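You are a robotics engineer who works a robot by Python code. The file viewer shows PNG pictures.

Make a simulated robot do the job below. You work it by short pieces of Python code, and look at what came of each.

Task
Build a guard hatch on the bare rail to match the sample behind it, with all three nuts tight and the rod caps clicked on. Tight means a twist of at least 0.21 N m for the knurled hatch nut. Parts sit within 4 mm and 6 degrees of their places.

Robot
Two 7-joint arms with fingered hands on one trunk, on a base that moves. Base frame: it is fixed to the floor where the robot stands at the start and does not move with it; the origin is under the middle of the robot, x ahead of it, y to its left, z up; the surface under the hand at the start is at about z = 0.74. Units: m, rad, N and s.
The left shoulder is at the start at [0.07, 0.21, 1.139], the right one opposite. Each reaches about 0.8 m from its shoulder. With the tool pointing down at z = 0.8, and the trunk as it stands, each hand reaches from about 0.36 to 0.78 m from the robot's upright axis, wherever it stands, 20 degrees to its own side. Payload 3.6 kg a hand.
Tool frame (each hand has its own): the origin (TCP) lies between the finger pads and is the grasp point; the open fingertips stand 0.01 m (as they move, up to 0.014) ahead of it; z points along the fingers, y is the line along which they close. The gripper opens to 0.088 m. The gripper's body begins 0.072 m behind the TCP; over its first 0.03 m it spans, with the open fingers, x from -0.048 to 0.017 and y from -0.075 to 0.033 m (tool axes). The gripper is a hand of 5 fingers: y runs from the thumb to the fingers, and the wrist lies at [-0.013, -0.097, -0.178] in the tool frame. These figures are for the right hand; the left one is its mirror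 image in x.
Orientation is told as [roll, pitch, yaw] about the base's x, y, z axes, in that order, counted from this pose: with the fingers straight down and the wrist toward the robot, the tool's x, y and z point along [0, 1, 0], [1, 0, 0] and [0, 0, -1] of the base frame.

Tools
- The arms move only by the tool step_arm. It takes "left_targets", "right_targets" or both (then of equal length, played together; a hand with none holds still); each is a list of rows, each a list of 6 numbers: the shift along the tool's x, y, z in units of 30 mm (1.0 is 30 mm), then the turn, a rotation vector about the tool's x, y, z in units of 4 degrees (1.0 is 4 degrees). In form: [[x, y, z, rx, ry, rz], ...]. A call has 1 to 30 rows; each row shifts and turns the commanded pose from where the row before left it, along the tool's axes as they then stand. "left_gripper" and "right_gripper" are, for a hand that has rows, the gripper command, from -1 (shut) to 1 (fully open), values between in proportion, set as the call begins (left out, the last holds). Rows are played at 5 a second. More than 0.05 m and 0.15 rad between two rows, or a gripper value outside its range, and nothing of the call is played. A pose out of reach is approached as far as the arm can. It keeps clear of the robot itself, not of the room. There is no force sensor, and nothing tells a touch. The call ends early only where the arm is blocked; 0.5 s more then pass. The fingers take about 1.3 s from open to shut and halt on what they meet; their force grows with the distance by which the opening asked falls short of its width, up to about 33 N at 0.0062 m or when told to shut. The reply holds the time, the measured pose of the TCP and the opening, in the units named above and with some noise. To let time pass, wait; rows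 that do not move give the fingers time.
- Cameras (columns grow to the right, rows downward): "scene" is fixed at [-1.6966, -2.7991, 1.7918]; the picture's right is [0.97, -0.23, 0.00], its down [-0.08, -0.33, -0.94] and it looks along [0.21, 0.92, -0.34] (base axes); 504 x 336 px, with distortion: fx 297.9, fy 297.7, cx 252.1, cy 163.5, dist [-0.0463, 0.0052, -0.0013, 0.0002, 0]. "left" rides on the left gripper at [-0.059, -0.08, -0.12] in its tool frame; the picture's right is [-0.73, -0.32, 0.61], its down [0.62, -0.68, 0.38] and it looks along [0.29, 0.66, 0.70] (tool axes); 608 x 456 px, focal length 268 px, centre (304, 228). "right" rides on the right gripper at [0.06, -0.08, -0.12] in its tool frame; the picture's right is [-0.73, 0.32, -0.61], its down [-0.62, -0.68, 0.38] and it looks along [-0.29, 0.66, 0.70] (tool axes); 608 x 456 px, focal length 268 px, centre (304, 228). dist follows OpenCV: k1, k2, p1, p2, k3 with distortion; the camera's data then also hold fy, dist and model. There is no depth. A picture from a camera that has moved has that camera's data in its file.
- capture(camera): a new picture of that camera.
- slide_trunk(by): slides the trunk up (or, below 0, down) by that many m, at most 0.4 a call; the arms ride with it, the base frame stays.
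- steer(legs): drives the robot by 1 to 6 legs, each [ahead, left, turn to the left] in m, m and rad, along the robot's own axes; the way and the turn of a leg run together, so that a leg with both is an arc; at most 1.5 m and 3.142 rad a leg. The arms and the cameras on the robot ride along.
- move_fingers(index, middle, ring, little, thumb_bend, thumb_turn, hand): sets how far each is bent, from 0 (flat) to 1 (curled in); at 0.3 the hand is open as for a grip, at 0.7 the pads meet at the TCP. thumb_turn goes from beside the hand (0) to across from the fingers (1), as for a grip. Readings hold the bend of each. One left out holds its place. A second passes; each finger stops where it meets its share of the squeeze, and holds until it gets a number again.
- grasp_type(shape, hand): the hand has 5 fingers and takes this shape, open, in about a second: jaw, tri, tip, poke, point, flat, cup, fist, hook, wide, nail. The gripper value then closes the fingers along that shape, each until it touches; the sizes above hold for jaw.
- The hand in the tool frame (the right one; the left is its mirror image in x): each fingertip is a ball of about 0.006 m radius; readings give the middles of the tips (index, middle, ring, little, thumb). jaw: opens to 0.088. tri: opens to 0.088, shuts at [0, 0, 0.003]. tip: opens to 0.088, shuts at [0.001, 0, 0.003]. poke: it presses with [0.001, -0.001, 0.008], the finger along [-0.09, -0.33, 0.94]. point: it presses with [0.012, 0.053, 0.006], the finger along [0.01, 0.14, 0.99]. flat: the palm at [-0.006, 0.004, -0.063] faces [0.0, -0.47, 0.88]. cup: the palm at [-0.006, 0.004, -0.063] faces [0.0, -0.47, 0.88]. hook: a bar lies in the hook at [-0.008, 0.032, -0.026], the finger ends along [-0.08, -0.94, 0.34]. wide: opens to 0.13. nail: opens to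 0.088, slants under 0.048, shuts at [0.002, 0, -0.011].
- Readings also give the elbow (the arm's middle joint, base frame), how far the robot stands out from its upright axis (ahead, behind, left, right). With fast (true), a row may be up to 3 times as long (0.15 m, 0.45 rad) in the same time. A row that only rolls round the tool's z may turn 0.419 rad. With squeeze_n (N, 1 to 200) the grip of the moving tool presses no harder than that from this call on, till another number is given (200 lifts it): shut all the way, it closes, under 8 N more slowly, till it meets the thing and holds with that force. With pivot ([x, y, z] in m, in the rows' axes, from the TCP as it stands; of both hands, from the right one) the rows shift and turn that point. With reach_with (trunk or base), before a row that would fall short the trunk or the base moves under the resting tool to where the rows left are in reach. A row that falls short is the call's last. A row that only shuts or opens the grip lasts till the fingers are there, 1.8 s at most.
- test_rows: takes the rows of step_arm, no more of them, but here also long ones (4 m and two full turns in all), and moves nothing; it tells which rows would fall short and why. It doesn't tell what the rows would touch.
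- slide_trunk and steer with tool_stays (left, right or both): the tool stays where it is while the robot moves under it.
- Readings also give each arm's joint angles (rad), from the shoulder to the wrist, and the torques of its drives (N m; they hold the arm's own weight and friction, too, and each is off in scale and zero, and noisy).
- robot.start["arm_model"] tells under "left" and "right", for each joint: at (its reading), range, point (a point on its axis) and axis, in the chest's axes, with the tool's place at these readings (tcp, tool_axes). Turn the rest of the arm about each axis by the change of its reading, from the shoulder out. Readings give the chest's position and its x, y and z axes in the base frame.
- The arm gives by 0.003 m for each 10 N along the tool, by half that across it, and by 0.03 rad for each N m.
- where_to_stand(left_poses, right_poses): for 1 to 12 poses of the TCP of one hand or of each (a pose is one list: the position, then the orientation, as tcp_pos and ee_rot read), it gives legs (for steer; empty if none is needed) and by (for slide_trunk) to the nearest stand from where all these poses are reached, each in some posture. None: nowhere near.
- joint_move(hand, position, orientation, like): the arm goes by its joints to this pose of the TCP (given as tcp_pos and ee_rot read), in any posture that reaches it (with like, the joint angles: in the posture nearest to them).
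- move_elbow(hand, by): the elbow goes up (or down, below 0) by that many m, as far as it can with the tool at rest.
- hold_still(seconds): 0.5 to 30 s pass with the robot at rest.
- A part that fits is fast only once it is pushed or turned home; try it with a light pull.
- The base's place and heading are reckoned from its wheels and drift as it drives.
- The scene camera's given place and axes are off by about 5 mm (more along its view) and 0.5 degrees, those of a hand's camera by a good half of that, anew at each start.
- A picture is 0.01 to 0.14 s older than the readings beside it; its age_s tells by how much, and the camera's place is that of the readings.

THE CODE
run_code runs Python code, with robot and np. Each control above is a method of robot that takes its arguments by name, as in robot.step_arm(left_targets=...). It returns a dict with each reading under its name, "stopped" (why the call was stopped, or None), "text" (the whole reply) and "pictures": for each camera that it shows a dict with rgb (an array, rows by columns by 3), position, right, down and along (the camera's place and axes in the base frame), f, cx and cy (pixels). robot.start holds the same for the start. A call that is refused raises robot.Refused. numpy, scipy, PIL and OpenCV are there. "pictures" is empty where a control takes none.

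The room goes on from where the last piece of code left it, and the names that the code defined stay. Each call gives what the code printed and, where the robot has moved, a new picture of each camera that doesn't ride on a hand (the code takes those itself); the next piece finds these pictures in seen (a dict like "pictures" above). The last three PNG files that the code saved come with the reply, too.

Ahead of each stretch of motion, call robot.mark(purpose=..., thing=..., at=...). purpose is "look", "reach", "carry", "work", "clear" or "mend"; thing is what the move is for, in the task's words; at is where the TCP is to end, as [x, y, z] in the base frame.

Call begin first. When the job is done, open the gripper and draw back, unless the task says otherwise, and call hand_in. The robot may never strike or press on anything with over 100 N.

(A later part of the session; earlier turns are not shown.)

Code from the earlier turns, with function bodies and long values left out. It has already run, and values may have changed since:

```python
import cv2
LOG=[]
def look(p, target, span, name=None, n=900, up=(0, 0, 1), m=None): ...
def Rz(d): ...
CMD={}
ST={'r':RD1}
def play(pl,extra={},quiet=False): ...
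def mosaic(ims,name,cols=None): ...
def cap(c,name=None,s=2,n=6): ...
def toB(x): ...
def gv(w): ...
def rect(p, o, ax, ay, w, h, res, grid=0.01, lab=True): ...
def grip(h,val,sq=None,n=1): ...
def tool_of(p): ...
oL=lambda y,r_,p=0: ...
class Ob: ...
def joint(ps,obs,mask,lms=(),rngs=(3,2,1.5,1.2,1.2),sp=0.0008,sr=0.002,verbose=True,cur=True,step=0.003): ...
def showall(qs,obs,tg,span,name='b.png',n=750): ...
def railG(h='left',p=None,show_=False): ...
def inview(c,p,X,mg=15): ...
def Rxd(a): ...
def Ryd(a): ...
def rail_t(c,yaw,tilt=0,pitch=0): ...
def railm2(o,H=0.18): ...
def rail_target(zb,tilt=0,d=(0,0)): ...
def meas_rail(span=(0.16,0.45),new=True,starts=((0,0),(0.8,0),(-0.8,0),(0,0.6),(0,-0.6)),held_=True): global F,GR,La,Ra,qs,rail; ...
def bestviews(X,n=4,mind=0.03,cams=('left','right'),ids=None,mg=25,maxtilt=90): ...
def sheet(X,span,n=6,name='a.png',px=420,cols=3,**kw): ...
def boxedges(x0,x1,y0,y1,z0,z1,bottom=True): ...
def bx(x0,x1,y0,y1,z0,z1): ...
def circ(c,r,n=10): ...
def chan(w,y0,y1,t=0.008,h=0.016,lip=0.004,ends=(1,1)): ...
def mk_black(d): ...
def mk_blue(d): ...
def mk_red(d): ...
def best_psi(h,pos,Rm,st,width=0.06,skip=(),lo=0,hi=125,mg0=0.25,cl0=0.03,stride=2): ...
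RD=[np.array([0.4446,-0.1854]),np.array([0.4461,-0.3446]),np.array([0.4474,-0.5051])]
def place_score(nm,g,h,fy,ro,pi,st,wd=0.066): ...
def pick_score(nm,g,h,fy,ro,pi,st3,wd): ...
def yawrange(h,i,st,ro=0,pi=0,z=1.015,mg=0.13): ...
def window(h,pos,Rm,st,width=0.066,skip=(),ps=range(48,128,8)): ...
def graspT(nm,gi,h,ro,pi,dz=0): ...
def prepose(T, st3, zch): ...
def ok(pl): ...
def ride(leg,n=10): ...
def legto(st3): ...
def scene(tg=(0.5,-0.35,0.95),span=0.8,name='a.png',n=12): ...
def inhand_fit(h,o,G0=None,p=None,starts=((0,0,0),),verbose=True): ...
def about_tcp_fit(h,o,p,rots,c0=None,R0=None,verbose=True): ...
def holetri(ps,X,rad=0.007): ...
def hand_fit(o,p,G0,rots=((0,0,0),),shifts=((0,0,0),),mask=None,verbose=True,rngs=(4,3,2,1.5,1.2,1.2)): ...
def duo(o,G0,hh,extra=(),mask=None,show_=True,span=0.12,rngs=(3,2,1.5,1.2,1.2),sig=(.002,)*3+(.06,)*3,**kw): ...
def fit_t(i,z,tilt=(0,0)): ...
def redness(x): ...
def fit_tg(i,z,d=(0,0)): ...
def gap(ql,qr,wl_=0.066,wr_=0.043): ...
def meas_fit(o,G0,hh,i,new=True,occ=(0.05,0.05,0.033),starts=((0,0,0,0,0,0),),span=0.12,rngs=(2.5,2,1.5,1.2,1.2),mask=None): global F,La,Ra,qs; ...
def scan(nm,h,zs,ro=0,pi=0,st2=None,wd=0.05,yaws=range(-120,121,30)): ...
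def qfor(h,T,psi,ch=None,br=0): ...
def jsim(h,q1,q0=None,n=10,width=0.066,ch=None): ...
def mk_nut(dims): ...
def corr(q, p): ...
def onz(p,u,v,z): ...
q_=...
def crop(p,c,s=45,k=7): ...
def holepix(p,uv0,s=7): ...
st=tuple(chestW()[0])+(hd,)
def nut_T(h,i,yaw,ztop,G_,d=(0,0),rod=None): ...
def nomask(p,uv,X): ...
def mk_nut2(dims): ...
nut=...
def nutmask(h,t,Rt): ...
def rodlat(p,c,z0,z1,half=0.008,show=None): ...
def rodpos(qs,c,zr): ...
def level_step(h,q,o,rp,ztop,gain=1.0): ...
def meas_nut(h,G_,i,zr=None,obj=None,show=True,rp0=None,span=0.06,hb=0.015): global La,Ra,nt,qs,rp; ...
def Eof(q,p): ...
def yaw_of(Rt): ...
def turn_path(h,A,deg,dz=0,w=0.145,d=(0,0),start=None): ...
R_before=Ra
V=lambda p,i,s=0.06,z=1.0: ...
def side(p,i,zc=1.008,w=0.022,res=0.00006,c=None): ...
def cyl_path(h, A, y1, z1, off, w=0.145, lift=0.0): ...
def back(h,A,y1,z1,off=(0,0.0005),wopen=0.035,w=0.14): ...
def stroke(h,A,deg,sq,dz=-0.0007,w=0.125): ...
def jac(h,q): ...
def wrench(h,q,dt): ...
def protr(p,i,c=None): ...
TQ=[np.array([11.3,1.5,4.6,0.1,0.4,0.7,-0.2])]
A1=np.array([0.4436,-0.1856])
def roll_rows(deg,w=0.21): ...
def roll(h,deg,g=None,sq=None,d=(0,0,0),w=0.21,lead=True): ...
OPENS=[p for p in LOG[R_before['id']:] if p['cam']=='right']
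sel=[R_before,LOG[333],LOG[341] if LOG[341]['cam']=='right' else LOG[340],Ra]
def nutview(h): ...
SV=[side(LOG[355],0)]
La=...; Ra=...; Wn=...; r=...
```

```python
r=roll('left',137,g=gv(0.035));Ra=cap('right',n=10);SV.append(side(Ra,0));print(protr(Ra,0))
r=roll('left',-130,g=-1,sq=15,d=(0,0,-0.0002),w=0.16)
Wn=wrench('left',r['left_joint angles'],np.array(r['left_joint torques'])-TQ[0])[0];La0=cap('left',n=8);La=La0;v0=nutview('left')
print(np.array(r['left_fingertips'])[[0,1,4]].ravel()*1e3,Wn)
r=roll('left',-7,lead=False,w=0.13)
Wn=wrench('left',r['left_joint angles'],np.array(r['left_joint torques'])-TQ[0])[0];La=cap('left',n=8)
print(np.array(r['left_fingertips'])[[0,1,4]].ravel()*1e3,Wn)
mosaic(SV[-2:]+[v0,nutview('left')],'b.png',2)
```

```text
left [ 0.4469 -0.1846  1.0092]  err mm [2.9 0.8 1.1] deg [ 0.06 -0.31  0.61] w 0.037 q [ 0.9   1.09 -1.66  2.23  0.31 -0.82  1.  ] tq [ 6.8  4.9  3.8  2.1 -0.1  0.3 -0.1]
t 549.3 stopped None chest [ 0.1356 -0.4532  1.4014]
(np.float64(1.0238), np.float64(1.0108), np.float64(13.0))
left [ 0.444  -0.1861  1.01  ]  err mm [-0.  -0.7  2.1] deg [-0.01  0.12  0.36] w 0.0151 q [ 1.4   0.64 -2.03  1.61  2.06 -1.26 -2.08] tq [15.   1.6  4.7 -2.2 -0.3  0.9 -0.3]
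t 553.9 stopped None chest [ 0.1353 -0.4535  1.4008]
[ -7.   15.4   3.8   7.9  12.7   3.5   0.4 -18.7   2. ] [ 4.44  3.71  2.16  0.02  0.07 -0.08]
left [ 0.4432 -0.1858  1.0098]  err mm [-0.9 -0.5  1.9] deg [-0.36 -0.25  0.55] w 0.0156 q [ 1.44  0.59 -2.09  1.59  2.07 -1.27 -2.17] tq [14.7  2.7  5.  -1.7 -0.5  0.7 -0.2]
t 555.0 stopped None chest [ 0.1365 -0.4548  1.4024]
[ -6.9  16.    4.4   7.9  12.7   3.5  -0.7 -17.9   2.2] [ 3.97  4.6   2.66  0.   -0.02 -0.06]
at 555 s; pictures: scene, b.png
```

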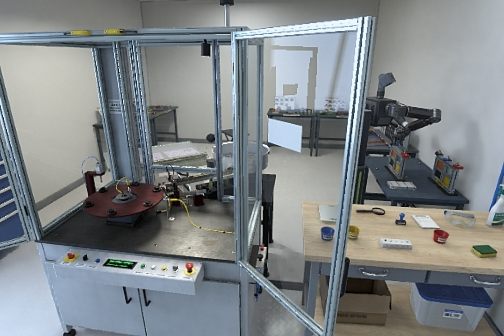

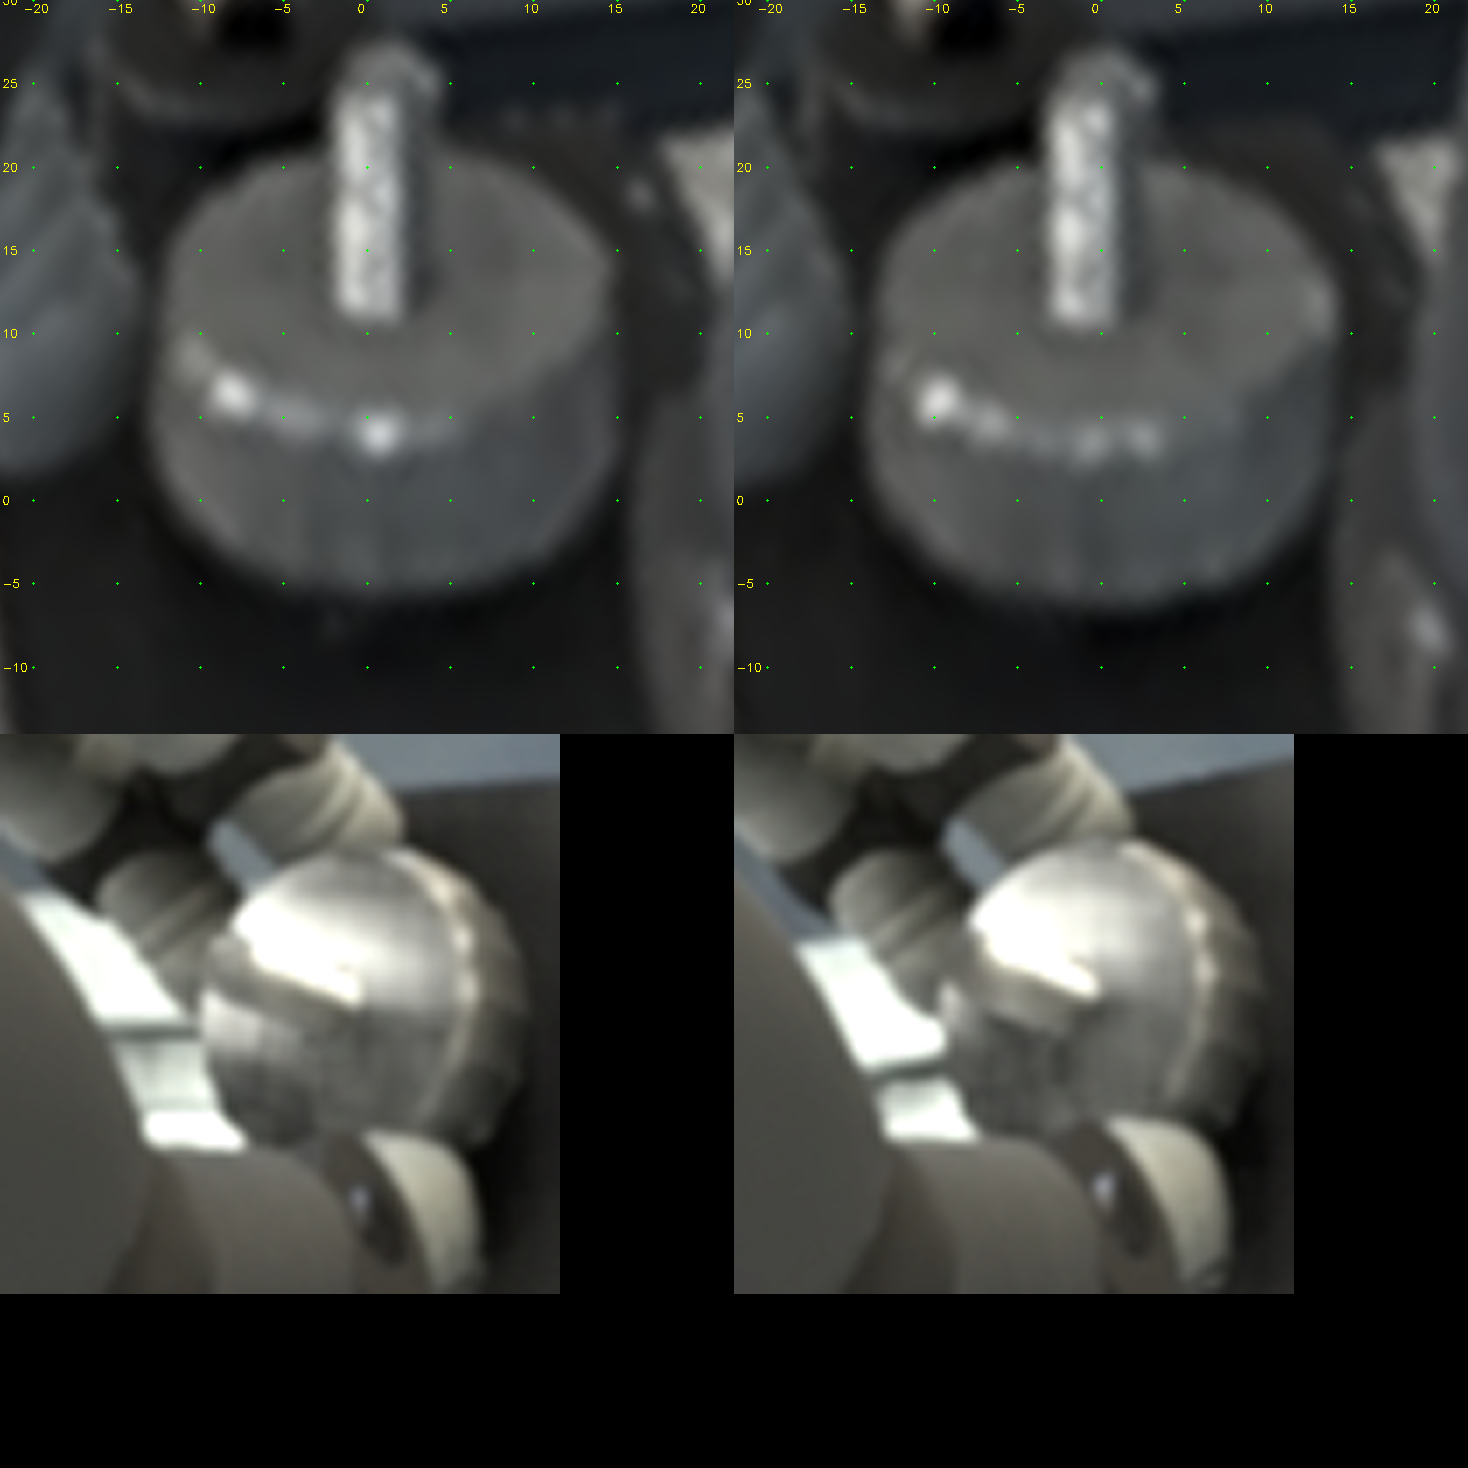

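```python
def tips(r,h): 
    T=np.array(r[h+'_fingertips'])*1e3;return 'fingers x %.1f thumb x %.1f  y %.1f %.1f %.1f'%((T[0,0]+T[1,0])/2,T[4,0],T[0,1],T[1,1],T[4,1])
r=roll('left',137,g=gv(0.035));Ra=cap('right',n=10);SV.append(side(Ra,0));print(protr(Ra,0))
VV=[];SS=[]
for k,dg in enumerate([-30,-38]):
    r=roll('left',dg,g=-1,sq=16,lead=(k==0),w=0.14);La=cap('left',n=6);Ra=cap('right',n=6);VV.append(nutview('left'));SS.append(side(Ra,0,res=0.00008));print(tips(r,'left'))
mosaic(SS+VV,'b.png',2)
```

```text
left [ 0.4456 -0.1853  1.0097]  err mm [1.6 0.1 1.8] deg [-0.1  -0.13  0.21] w 0.0354 q [ 0.92  1.09 -1.67  2.23  0.33 -0.8   1.  ] tq [ 6.6  4.5  3.5  1.6 -0.1  0.3 -0. ]
t 559.3 stopped None chest [ 0.1374 -0.4527  1.402 ]
(np.float64(1.0247), np.float64(1.0117), np.float64(13.0))
left [ 0.4454 -0.1849  1.0101]  err mm [1.4 0.4 2.2] deg [-0.07 -0.25  0.19] w 0.0184 q [ 1.25  1.08 -1.98  2.09  0.92 -0.43  0.18] tq [ 9.2  3.   3.9  0.6  0.   0.6 -0.2]
t 561.7 stopped None chest [ 0.1365 -0.4535  1.4011]
fingers x -0.5 thumb x -1.6  y 12.8 11.5 -19.1
left [ 0.444  -0.1861  1.0087]  err mm [-0.1 -0.7  0.8] deg [-0.24  0.04  0.76] w 0.0176 q [ 1.36  0.96 -2.02  1.88  1.95 -0.63 -1.22] tq [10.1  1.9  4.9  0.2  0.2  0.5 -0.3]
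t 563.5 stopped None chest [ 0.1364 -0.4534  1.4011]
fingers x 0.1 thumb x -1.1  y 12.6 11.5 -19.1
at 564 s; pictures: scene, b.png
```

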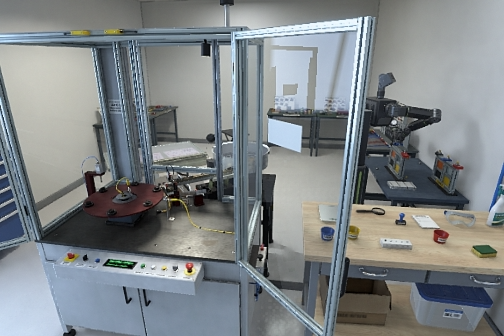

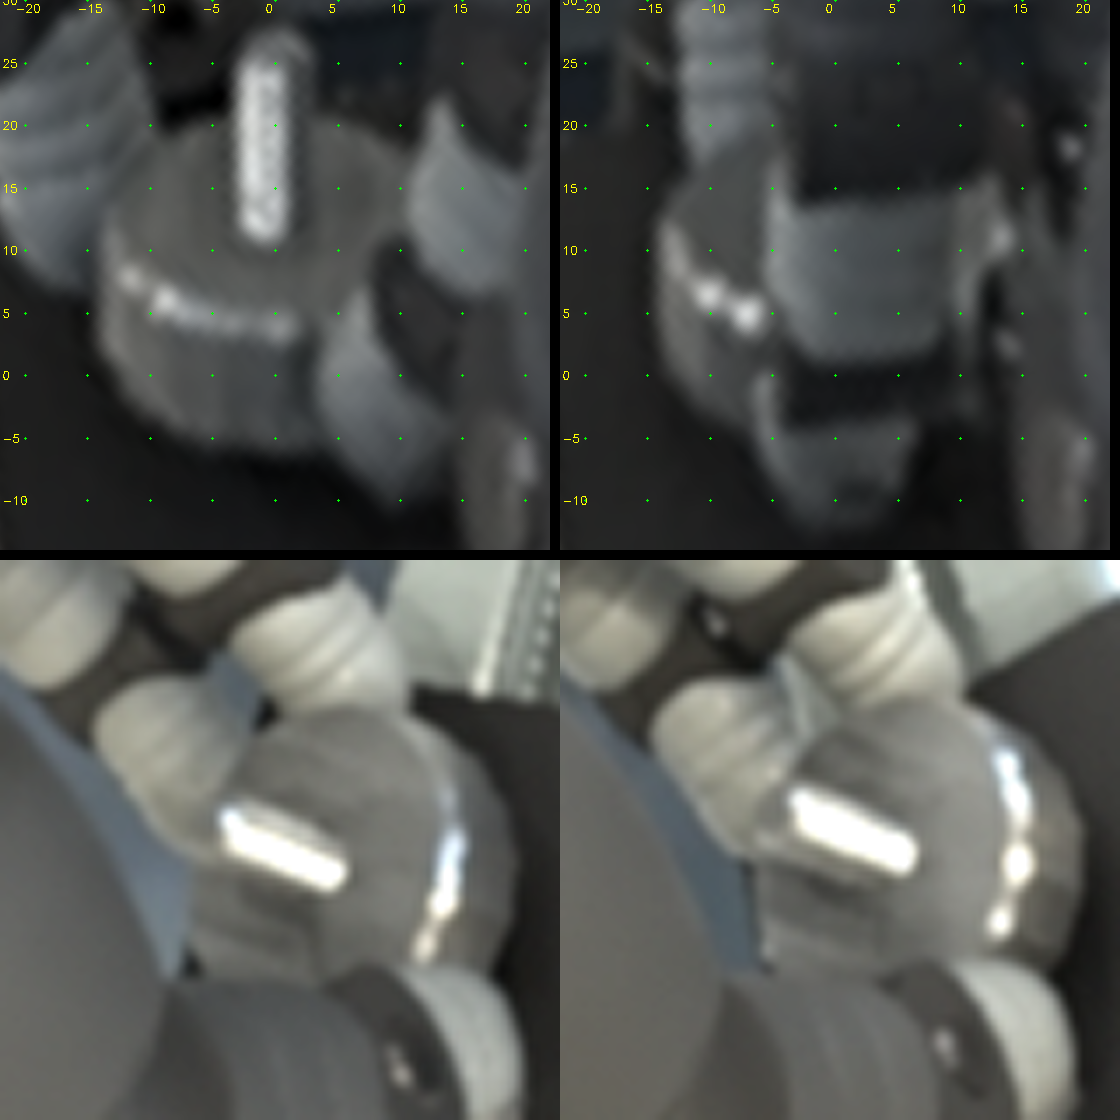

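```python
print(robot.capture(camera='left').keys())
r=roll('left',-62,lead=False,w=0.14)
Wn=wrench('left',r['left_joint angles'],np.array(r['left_joint torques'])-TQ[0])[0];La=cap('left',n=8);v0=nutview('left');print(tips(r,'left'),Wn,r['left_joint torques'])
r=roll('left',-7,lead=False,w=0.13)
Wn=wrench('left',r['left_joint angles'],np.array(r['left_joint torques'])-TQ[0])[0];La=cap('left',n=8);print(tips(r,'left'),Wn,r['left_joint torques'])
mosaic([v0,nutview('left')],'b.png',2)
```

```text
dict_keys(['stopped', 'text', 'taken', 'pictures'])
left [ 0.4461 -0.1944  1.0128]  err mm [ 2.1 -9.1  4.9] deg [-0.44 -0.4   0.4 ] w 0.0039 q [ 1.38  0.64 -1.99  1.61  2.04 -1.27 -2.06] tq [12.9  8.9  0.2 -4.6 -2.2 -3.4  0.1]
t 565.9 stopped None chest [ 0.1369 -0.4588  1.4018]
fingers x -1.8 thumb x 4.3  y 12.9 1.0 -3.0 [-6.44 22.5   6.11  0.01  0.15 -0.44] [12.9, 8.92, 0.19, -4.55, -2.2, -3.4, 0.11]
left [ 0.4447 -0.194   1.0135]  err mm [ 0.7 -8.6  5.6] deg [-0.38 -0.1   0.75] w 0.0038 q [ 1.42  0.59 -2.06  1.59  2.05 -1.29 -2.15] tq [14.   8.6 -0.  -5.1 -2.5 -3.2  0.1]
t 566.9 stopped None chest [ 0.1359 -0.4608  1.4049]
fingers x -1.6 thumb x 3.6  y 13.3 0.0 -4.3 [-4.18 23.17  6.35  0.01  0.16 -0.47] [13.99, 8.59, -0.02, -5.11, -2.51, -3.22, 0.09]
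at 567 s; pictures: scene, b.png
```

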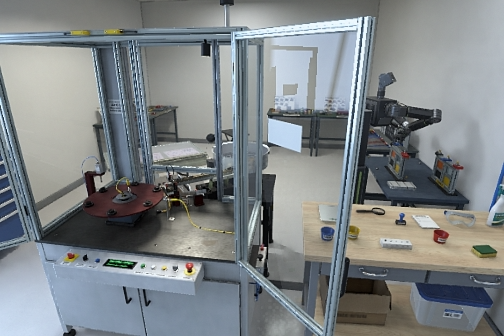

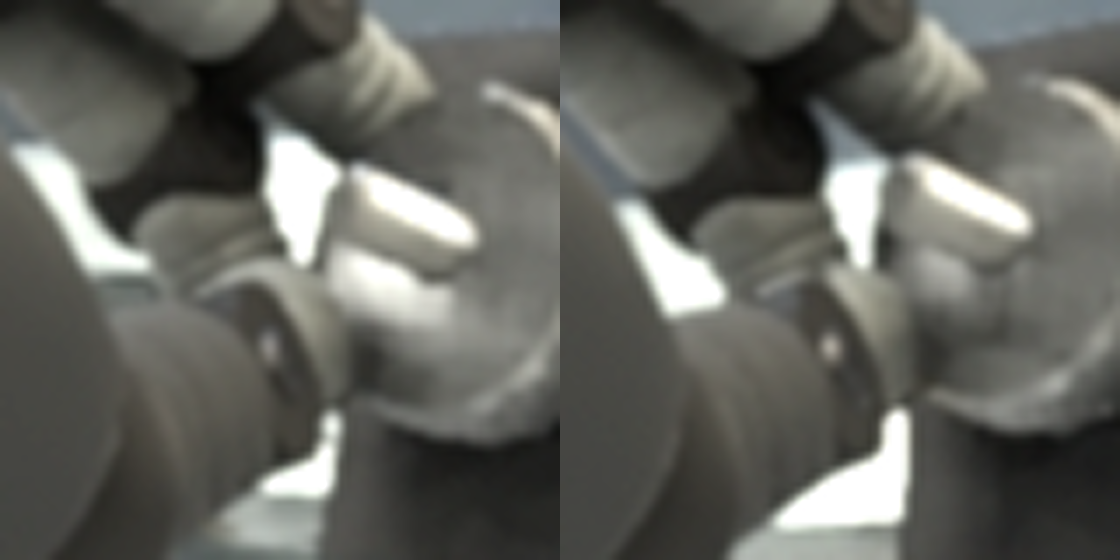

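```python
robot.mark(purpose='mend',thing='knurled nut',at=toB(CMD['left'][0]))
r=grip('left',gv(0.038));print(wrench('left',r['left_joint angles'],np.array(r['left_joint torques'])-TQ[0])[0])
Ra=cap('right',n=8);La=cap('left',n=8)
mosaic([look(Ra,np.r_[RD[0],1.0],0.12,n=700,up=(1e-3,0,1))['rgb'],look(La,np.r_[RD[0],1.0],0.12,n=700,up=(1e-3,0,1))['rgb']],'b.png')
```

```text
left [ 0.4452 -0.1849  1.0095]  err mm [1.1 0.5 1.6] deg [ 0.03 -0.13  0.55] w 0.0386 q [ 1.42  0.59 -2.06  1.59  2.04 -1.29 -2.15] tq [11.9  1.8  3.8  0.4  0.4 -0.3 -0. ]
t 568.4 stopped None chest [ 0.1378 -0.4533  1.4039]
[[-0.0074, 0.0251, 0.0029], [0.0064, 0.025, 0.0043], [0.021, -0.0062, -0.047], [0.0296, -0.0076, -0.0519], [0.0003, -0.0268, 0.0026]] [0.53, 0.52, 0.95, 0.96, 0.52, 1.0]
[-2.75  2.33  3.75  0.1   0.03 -0.08]
at 568 s; pictures: scene, b.png
```

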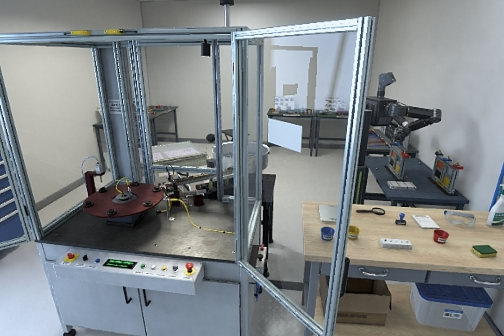

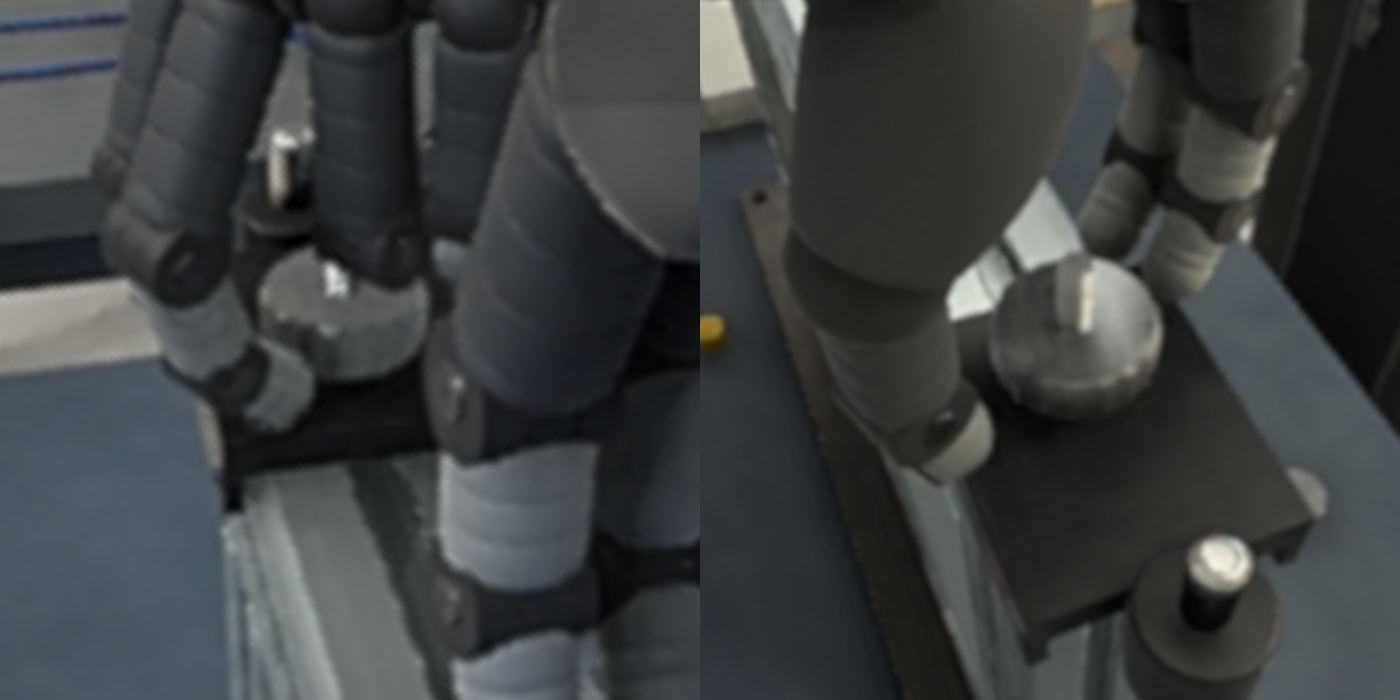

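```python
def readings(h,n=3):
    rs=[ST['r']]+[robot.hold_still(seconds=0.5) for i in range(n-1)]
    return np.mean([x[h+'_joint torques'] for x in rs],0),np.mean([x[h+'_fingertips'] for x in rs],0)*1e3,np.mean([x[h+'_ee_rot'] for x in rs],0)
def nut_in_tool(h,ztop,c,show=False):
    global q_,n_
    p=cap(h,n=6);t,Rt=tool_of(p)
    def mk(dims):
        m0=mk_nut2(dims)
        def m(o): return [e for e in m0(o) if np.hypot(*e[0][:2])>0.01]
        return m
    o=Ob('nut',mk,np.r_[c[:2],ztop],np.eye(3),free=(1,1,0,0,0,0),dims=nut.dims,sig=(.003,)*3+(.05,)*3)
    q_,F_=joint([p],[o],nutmask(h,t,Rt),[],rngs=(5,4,3,2,1.5,1.2),cur=False,step=0.0012,sp=0.0002,sr=0.0005,verbose=False);n_=F_['nut']
    if show: showall(q_,[n_],n_.c,0.07,n=600,name='a.png')
    return Rt.T@(n_.c-t)
robot.mark(purpose='work',thing='knurled nut',at=toB(CMD['left'][0]))
r=roll('left',32,lead=False,w=0.16);r=roll('left',-4,lead=False,w=0.1)
B0=readings('left',3);print(B0);print(nut_in_tool('left',1.0103,A1,True))
```

```text
left [ 0.4454 -0.1855  1.0095]  err mm [ 1.3 -0.1  1.6] deg [ 0.06 -0.13  0.23] w 0.0386 q [ 1.43  0.76 -2.06  1.69  2.13 -1.01 -1.8 ] tq [11.5  2.1  3.8  0.1  0.4 -0.2 -0.1]
t 570.1 stopped None chest [ 0.1373 -0.4543  1.3995]
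left [ 0.4463 -0.1849  1.01  ]  err mm [2.3 0.5 2.1] deg [-0.01 -0.17  0.39] w 0.0386 q [ 1.42  0.74 -2.06  1.67  2.13 -1.06 -1.85] tq [11.2  1.2  3.8  0.1  0.4 -0.3 -0.1]
t 571.2 stopped None chest [ 0.1372 -0.4542  1.3995]
(array([11.2767,  1.6233,  3.75  ,  0.03  ,  0.4267, -0.2767, -0.06  ]), array([[ -7.4,  25.1,   2.9],
       [  6.4,  25. ,   4.3],
       [ 21. ,  -6.2, -47. ],
       [ 29.6,  -7.6, -51.9],
       [  0.3, -26.8,   2.6]]), array([ 0.003,  0.   , -2.534]))
[-0.005   0.0017 -0.0003]
at 572 s; pictures: scene, a.png
```

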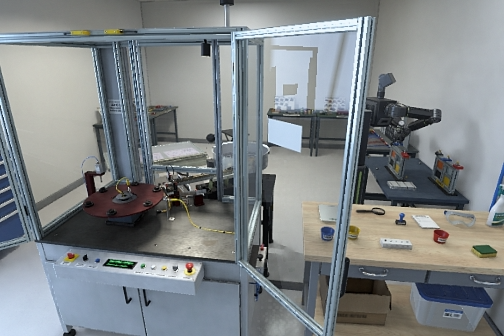

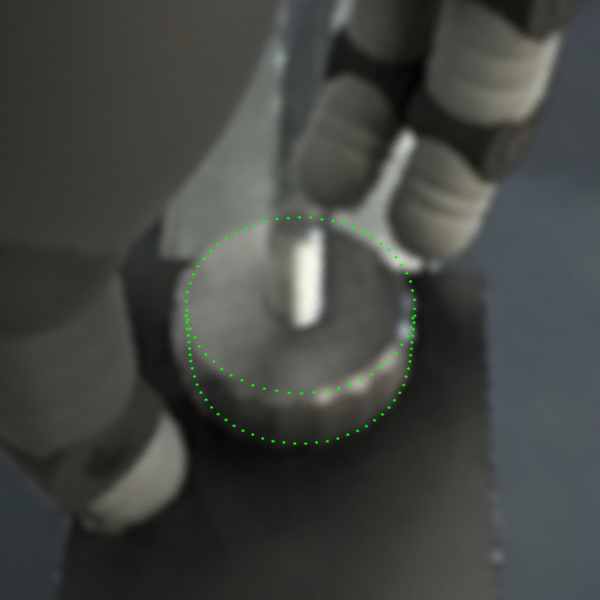

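```python
Ra=cap('right',n=10);La=cap('left',n=10)
mosaic([side(Ra,0,zc=1.012),side(La,0,zc=1.008)],'b.png')
t,Rt=tool_of(La);print(t,La['position'],Ra['position'])
```

```text
[ 0.4463 -0.185   1.01  ] [ 0.437  -0.0832  1.1314] [ 0.3918 -0.4232  1.1648]
at 572 s; pictures: b.png
```

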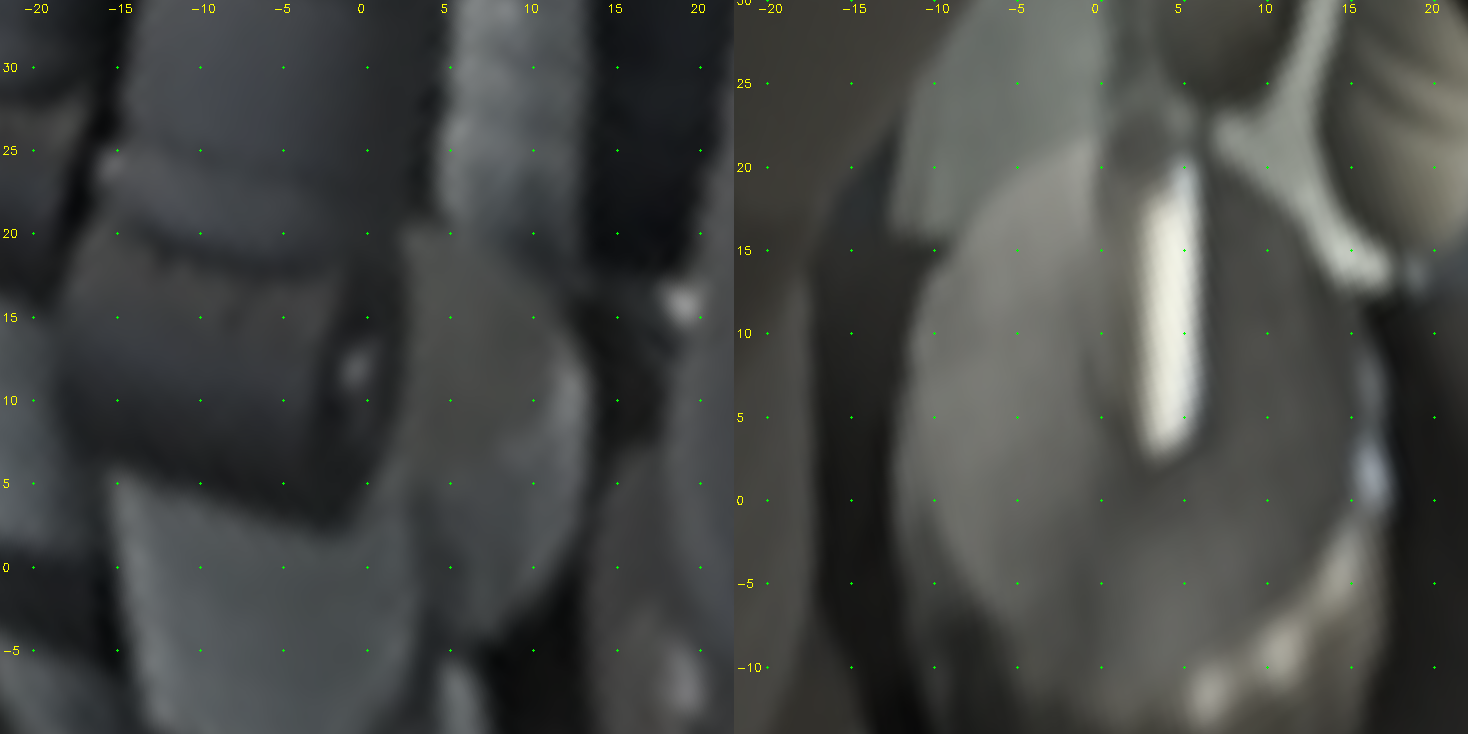

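```python
p0,R0_=CMD['left']
pth=[(p0+np.array([-0.0040,0.0022,0])*t,Rz(-3*t)@R0_) for t in (0,0.5,1)]
r=play({'left':pth})
La=cap('left',n=8);t,Rt=tool_of(La)
mosaic([side(La,0,zc=1.012,c=t),nutview('left')],'b.png')
B0=readings('left',3);print(B0[0],B0[2])
```

```text
left [ 0.4413 -0.182   1.0098]  err mm [1.2 1.1 1.9] deg [-0.22 -0.03  0.49] w 0.0386 q [ 1.42  0.74 -2.06  1.68  2.12 -1.09 -1.89] tq [10.9  1.4  3.8 -0.1  0.4 -0.4 -0.1]
t 572.9 stopped None chest [ 0.1371 -0.4542  1.3995]
[11.1067  1.6133  3.7367  0.09    0.4167 -0.3167 -0.07  ] [ 0.     -0.001  -2.5833]
at 574 s; pictures: scene, b.png
```

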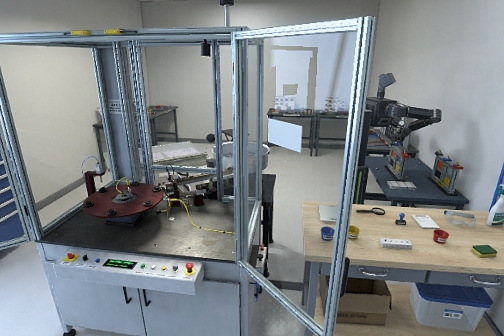

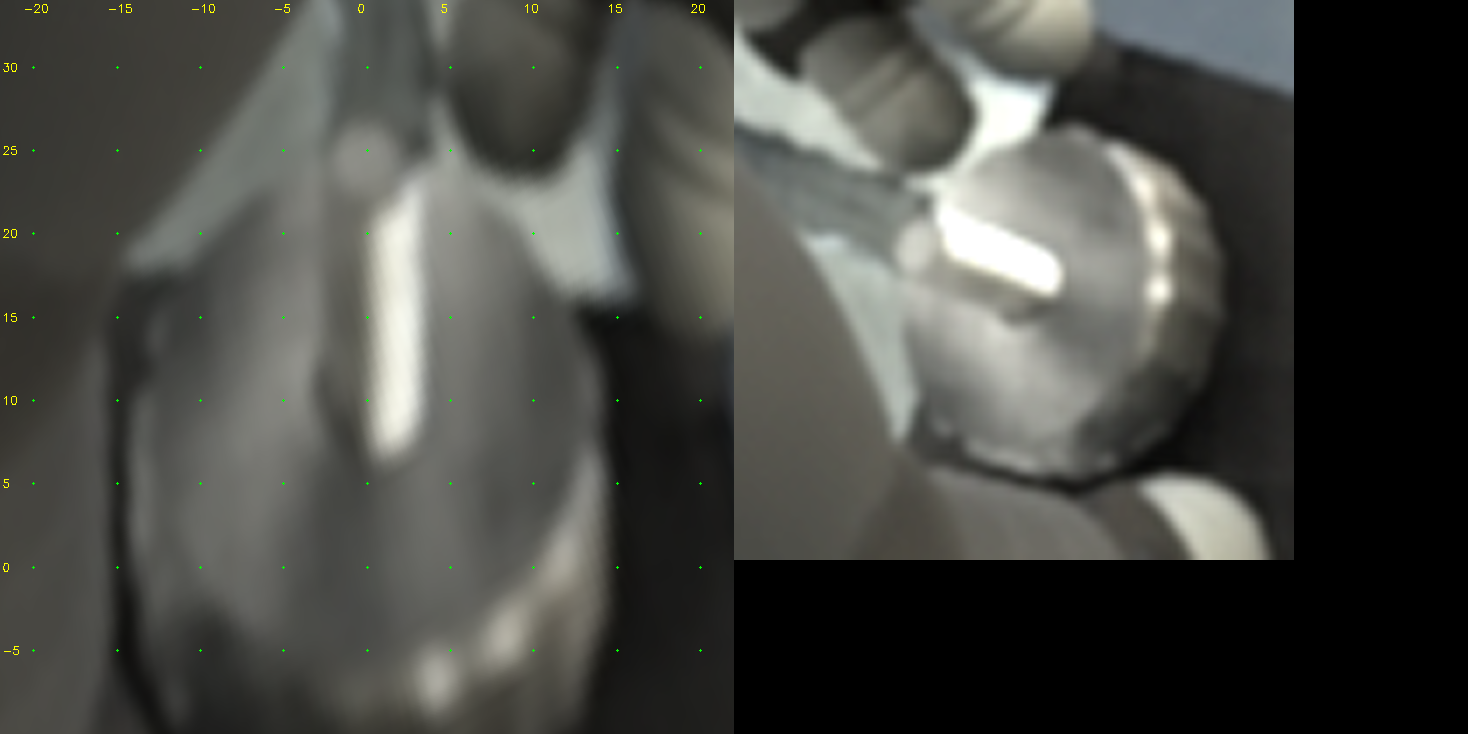

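```python
def nuttop(p,zt=1.0103,c=None,sp=0.046):
    t,Rt=tool_of(p);c=t if c is None else c
    im=rect(p,np.r_[c[:2],zt],(0,-1,0),(1,0,0),(-sp/2,sp/2),(-sp/2,sp/2),sp/480,grid=0);return np.clip(im*1.5,0,255).astype(np.uint8)
def wr(h,B,n=2):
    tq,T,e=readings(h,n);x=wrench(h,ST['r'][h+'_joint angles'],tq-B[0])[0]
    print('  F',x[:3],'M',x[3:],'dtq wrist',(tq-B[0])[4:].round(2),'fing x %.1f thumb x %.1f y %.1f %.1f %.1f'%((T[0,0]+T[1,0])/2,T[4,0],T[0,1],T[1,1],T[4,1]));return x,T
NV=[nuttop(La)]
r=grip('left',-1,sq=15);x,T=wr('left',B0);La=cap('left',n=6);NV.append(nuttop(La))
for k in range(4):
    r=roll('left',-4,lead=False,w=0.1);x,T=wr('left',B0);La=cap('left',n=6);NV.append(nuttop(La))
    if x[5]<-0.35 or abs(T[4,0])>4.5 or np.hypot(x[0],x[1])>11: break
mosaic(NV,'b.png',3)
```

```text
left [ 0.4406 -0.1818  1.009 ]  err mm [0.6 1.4 1.1] deg [-0.13  0.06  0.5 ] w 0.0204 q [ 1.42  0.74 -2.06  1.67  2.12 -1.09 -1.89] tq [11.6  1.7  4.2 -0.4  0.4  0.  -0.1]
t 575.4 stopped None chest [ 0.1367 -0.4541  1.3995]
[[-0.0076, 0.0141, 0.0025], [0.0076, 0.0164, 0.0045], [0.0207, -0.006, -0.0483], [0.0301, -0.0076, -0.0546], [-0.0017, -0.0188, 0.0014]] [0.62, 0.6, 0.97, 0.98, 0.6, 1.0]
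  F [ 1.89 -0.17 -0.4 ] M [-0.04 -0.02  0.05] dtq wrist [-0.04  0.45 -0.06] fing x 0.0 thumb x -1.7 y 14.1 16.4 -18.8
left [ 0.4416 -0.1823  1.0103]  err mm [1.6 0.8 2.4] deg [-0.28 -0.21  0.6 ] w 0.0187 q [ 1.44  0.71 -2.08  1.67  2.13 -1.1  -1.94] tq [12.   1.2  3.9  0.2  0.4 -0.2 -0.1]
t 576.7 stopped None chest [ 0.1373 -0.4526  1.3999]
  F [0.64 0.03 0.63] M [-0.03 -0.02 -0.02] dtq wrist [ 0.02  0.11 -0.06] fing x 0.1 thumb x -2.6 y 14.4 15.2 -18.6
left [ 0.4423 -0.1834  1.0101]  err mm [ 2.2 -0.3  2.2] deg [-0.12 -0.17  0.5 ] w 0.0173 q [ 1.44  0.69 -2.08  1.66  2.11 -1.14 -1.98] tq [12.   1.5  3.7 -0.   0.4 -0.5 -0.2]
t 578.1 stopped None chest [ 0.1376 -0.4528  1.3999]
  F [-0.36  0.74  1.54] M [-0.01  0.01 -0.09] dtq wrist [ 0.02 -0.25 -0.05] fing x -0.1 thumb x -0.7 y 14.1 14.8 -18.3
left [ 0.4428 -0.1837  1.0091]  err mm [ 2.7 -0.5  1.2] deg [-0.12 -0.38  0.86] w 0.018 q [ 1.44  0.67 -2.08  1.64  2.1  -1.17 -2.02] tq [12.1  1.8  3.6 -0.   0.2 -0.8 -0.2]
t 579.5 stopped None chest [ 0.1375 -0.4534  1.3995]
  F [-1.18  1.98  1.82] M [ 0.06  0.01 -0.2 ] dtq wrist [-0.23 -0.61 -0.04] fing x -0.7 thumb x 0.2 y 14.6 14.8 -18.0
left [ 0.4413 -0.1842  1.0102]  err mm [ 1.3 -1.   2.3] deg [ 0.02 -0.28  0.67] w 0.0184 q [ 1.44  0.65 -2.08  1.63  2.08 -1.21 -2.06] tq [10.7  1.7  2.9  0.3  0.2 -1.3 -0.1]
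t 581.0 stopped None chest [ 0.1378 -0.4535  1.3995]
  F [-2.55  2.34  1.53] M [ 0.04  0.04 -0.24] dtq wrist [-0.19 -0.94 -0.03] fing x -0.1 thumb x 0.1 y 14.1 13.8 -18.8
at 582 s; pictures: scene, b.png
```

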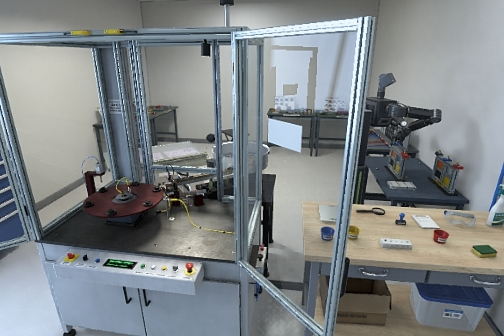

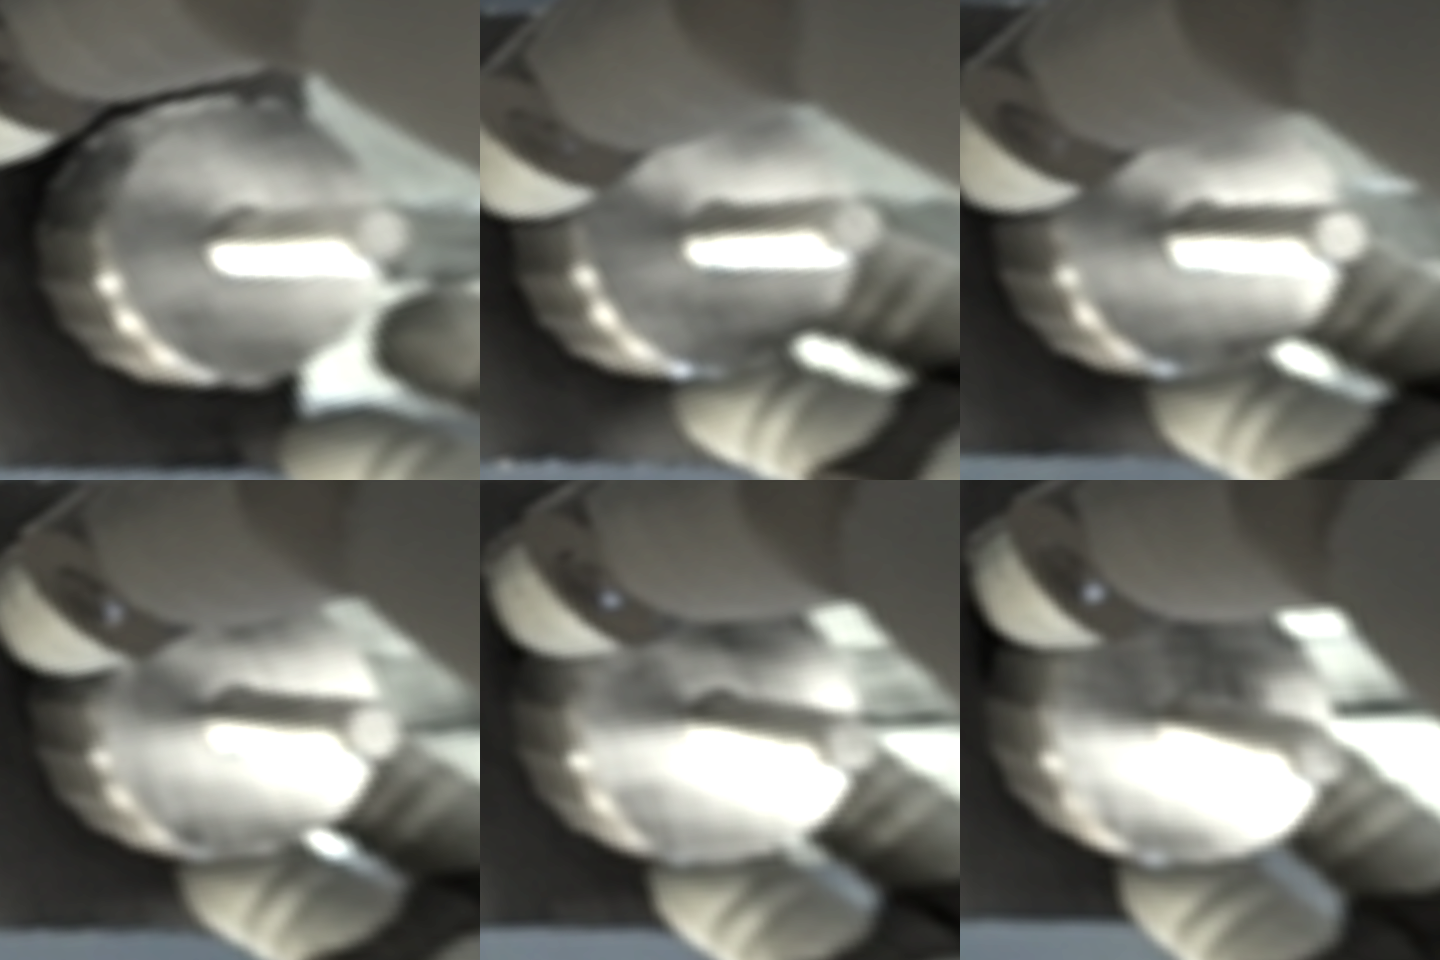

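```python
Ls=[p for p in LOG if p['cam']=='left'][-5:]
ims=[]
for p in Ls:
    im=crop(p,(305,275),s=55,k=5).copy()
    for a in range(0,550,50):
        for b in range(0,550,50): cv2.drawMarker(im,(a,b),(0,255,0),0,5)
    ims.append(im)
mosaic(ims,'b.png',3)
print(ST['r']['text'])
```

```text
time_s: 581.0
left_tcp_pos: [0.3459, -0.3376, 1.0109]
left_ee_rot: [0.0, 0.003, -2.861]
left_width: 0.0184
left_shape: tri
left_bend: [0.63, 0.62, 1.0, 1.0, 0.59, 1.0]
left_fingertips: [[-0.008, 0.0141, 0.0033], [0.0078, 0.0138, 0.0043], [0.0204, -0.0041, -0.0554], [0.0316, -0.005, -0.0597], [0.0001, -0.0188, 0.0026]]
left_joint angles: [1.438, 0.649, -2.075, 1.634, 2.082, -1.211, -2.056]
left_joint torques: [10.69, 1.68, 2.92, 0.29, 0.22, -1.29, -0.1]
left_elbow: [0.3066, -0.1152, 1.3522]
right_tcp_pos: [0.2847, -0.4818, 1.0455]
right_ee_rot: [0.073, -0.039, 1.203]
right_width: 0.0376
right_shape: tri
right_bend: [0.53, 0.53, 1.0, 1.0, 0.53, 1.0]
right_fingertips: [[0.0073, 0.0242, 0.0041], [-0.0066, 0.0256, 0.0033], [-0.0213, -0.0034, -0.0553], [-0.0311, -0.0048, -0.0589], [0.0003, -0.0274, 0.0032]]
right_joint angles: [1.555, 0.511, -2.246, 2.196, 0.473, -0.496, 1.061]
right_joint torques: [10.7, 0.57, 5.72, 1.73, -0.3, 0.08, 0.25]
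right_elbow: [0.2866, -0.8336, 1.3766]
left joints allow a turn about the tool's z of: [1.92, -1.396]
trunk travel left (down, up): [-0.938, 0.002]
robot x, y, heading: [-0.0386, -0.4762, -0.064]
stands out: [0.534, 0.267, 0.452, 0.414]
chest position: [-0.0364, -0.4726, 1.3995]
chest axes: [[0.9982, -0.0596, -0.0033], [0.0596, 0.9982, 0.0003], [0.0032, -0.0005, 1.0]]
at 582 s; pictures: b.png
```

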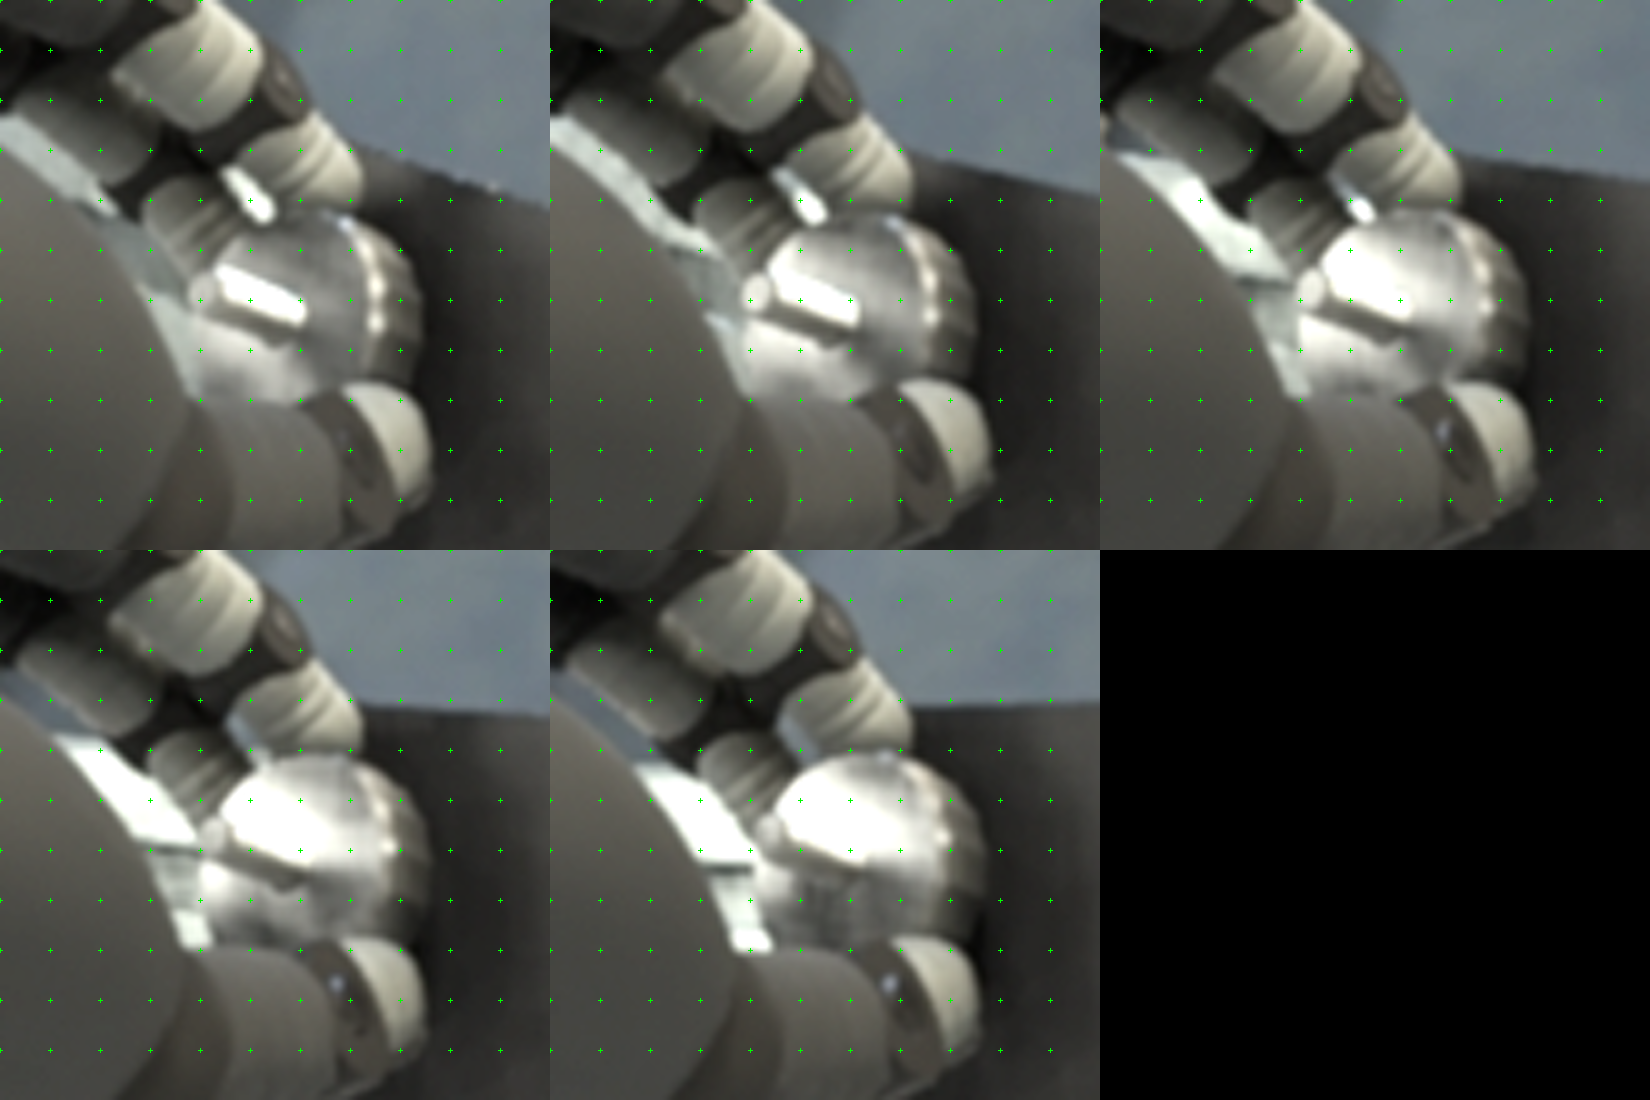

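```python
q=[0.95,1.09,-1.74,2.27,0.2,-0.86,1.01]
base=np.mean([[6.5,3.8,3.6,1.9,-0.1,0.3,-0.1],[6.6,4.,3.3,2.2,-0.1,0.4,-0.1],[6.5,4.2,3.3,1.6,-0.2,0.3,-0.1],[6.7,4.,3.5,1.7,-0.2,0.3,-0.1]],0)
print(wrench('left',q,np.array([5.8,5.2,2.6,0.4,-0.,-0.4,-0.2])-base))
print(wrench('left',q,np.array([6.6,4.6,3.2,1.3,-0.,-0.2,-0.1])-base))
print(jac('left',ST['r']['left_joint angles']).round(3))
print([ (j['range']) for j in robot.start['arm_model']['left']['joints']] if 'joints' in robot.start['arm_model']['left'] else robot.start['arm_model']['left'].keys())
```

```text
(array([-0.74,  2.6 , -2.62,  0.03,  0.02,  0.03]), array([1.23, 0.85, 1.53, 0.13, 0.14, 0.12]))
(array([-1.12,  1.66,  0.19,  0.05,  0.05,  0.12]), array([1.23, 0.85, 1.53, 0.13, 0.14, 0.12]))
[[ 0.37  -0.06   0.314 -0.241 -0.076  0.169 -0.026]
 [ 0.121  0.352 -0.186 -0.266 -0.155 -0.094  0.017]
 [ 0.304 -0.007  0.226  0.07   0.078 -0.053  0.007]
 [ 0.31   0.127 -0.563 -0.505 -0.617 -0.279  0.472]
 [-0.951  0.043 -0.819  0.239  0.572 -0.801  0.366]
 [ 0.001  0.991  0.107 -0.829  0.541  0.529  0.802]]
dict_keys(['at', 'range', 'point', 'axis', 'slides', 'tcp', 'tool_axes'])
at 582 s; pictures: none, as the robot has not moved
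```

```python
am=robot.start['arm_model']['left'];print(np.round(am['range'],2).tolist())
for y in(-143,-155,-165,-175): window('left',CMD['left'][0],oL(y,0,0),st,0.03,skip=('rod1','hatch','f_black'),ps=range(88,128,8))
def wrench3(h,q,dt):
    J=jac(h,q)[[0,1,2,5]];sg=np.array([.5,.5,.4,.4,.08,.08,.04]);A=np.vstack([J.T/sg[:,None],np.diag([1/20,1/20,1/3,1/1])]);b=np.r_[np.array(dt)/sg,np.zeros(4)]
    return np.linalg.lstsq(A,b,rcond=None)[0].round(2)
def rodtop_tool(h,p,ztip=1.0243):
    # centre of the nut's top face by a circle fit around the rod, in the tool frame
    t,Rt=tool_of(p);return side(p,0,zc=1.012,c=t,res=0.00008)
mosaic([rodtop_tool('left',p) for p in (Ls[0],Ls[-1])],'b.png')
```

```text
[[-1.15, 2.97], [-0.4, 2.57], [-2.57, 2.57], [0.03, 2.51], [-2.86, 2.86], [-1.41, 1.41], [-3.0, 3.0]]
88:-0.07/14t 96:0.03/14t 104:0.12/14t 112:0.22/14t 120:0.30/14t
88:-0.16/18t 96:-0.06/18t 104:0.03/18t 112:0.13/18t 120:0.22/18t
88:-0.23/22t 96:-0.13/22t 104:-0.03/22t 112:0.06/22t 120:0.15/22t
88:-0.29/24f 96:-0.19/24f 104:-0.09/24f 112:0.01/24f 120:0.10/24f
at 582 s; pictures: b.png
```

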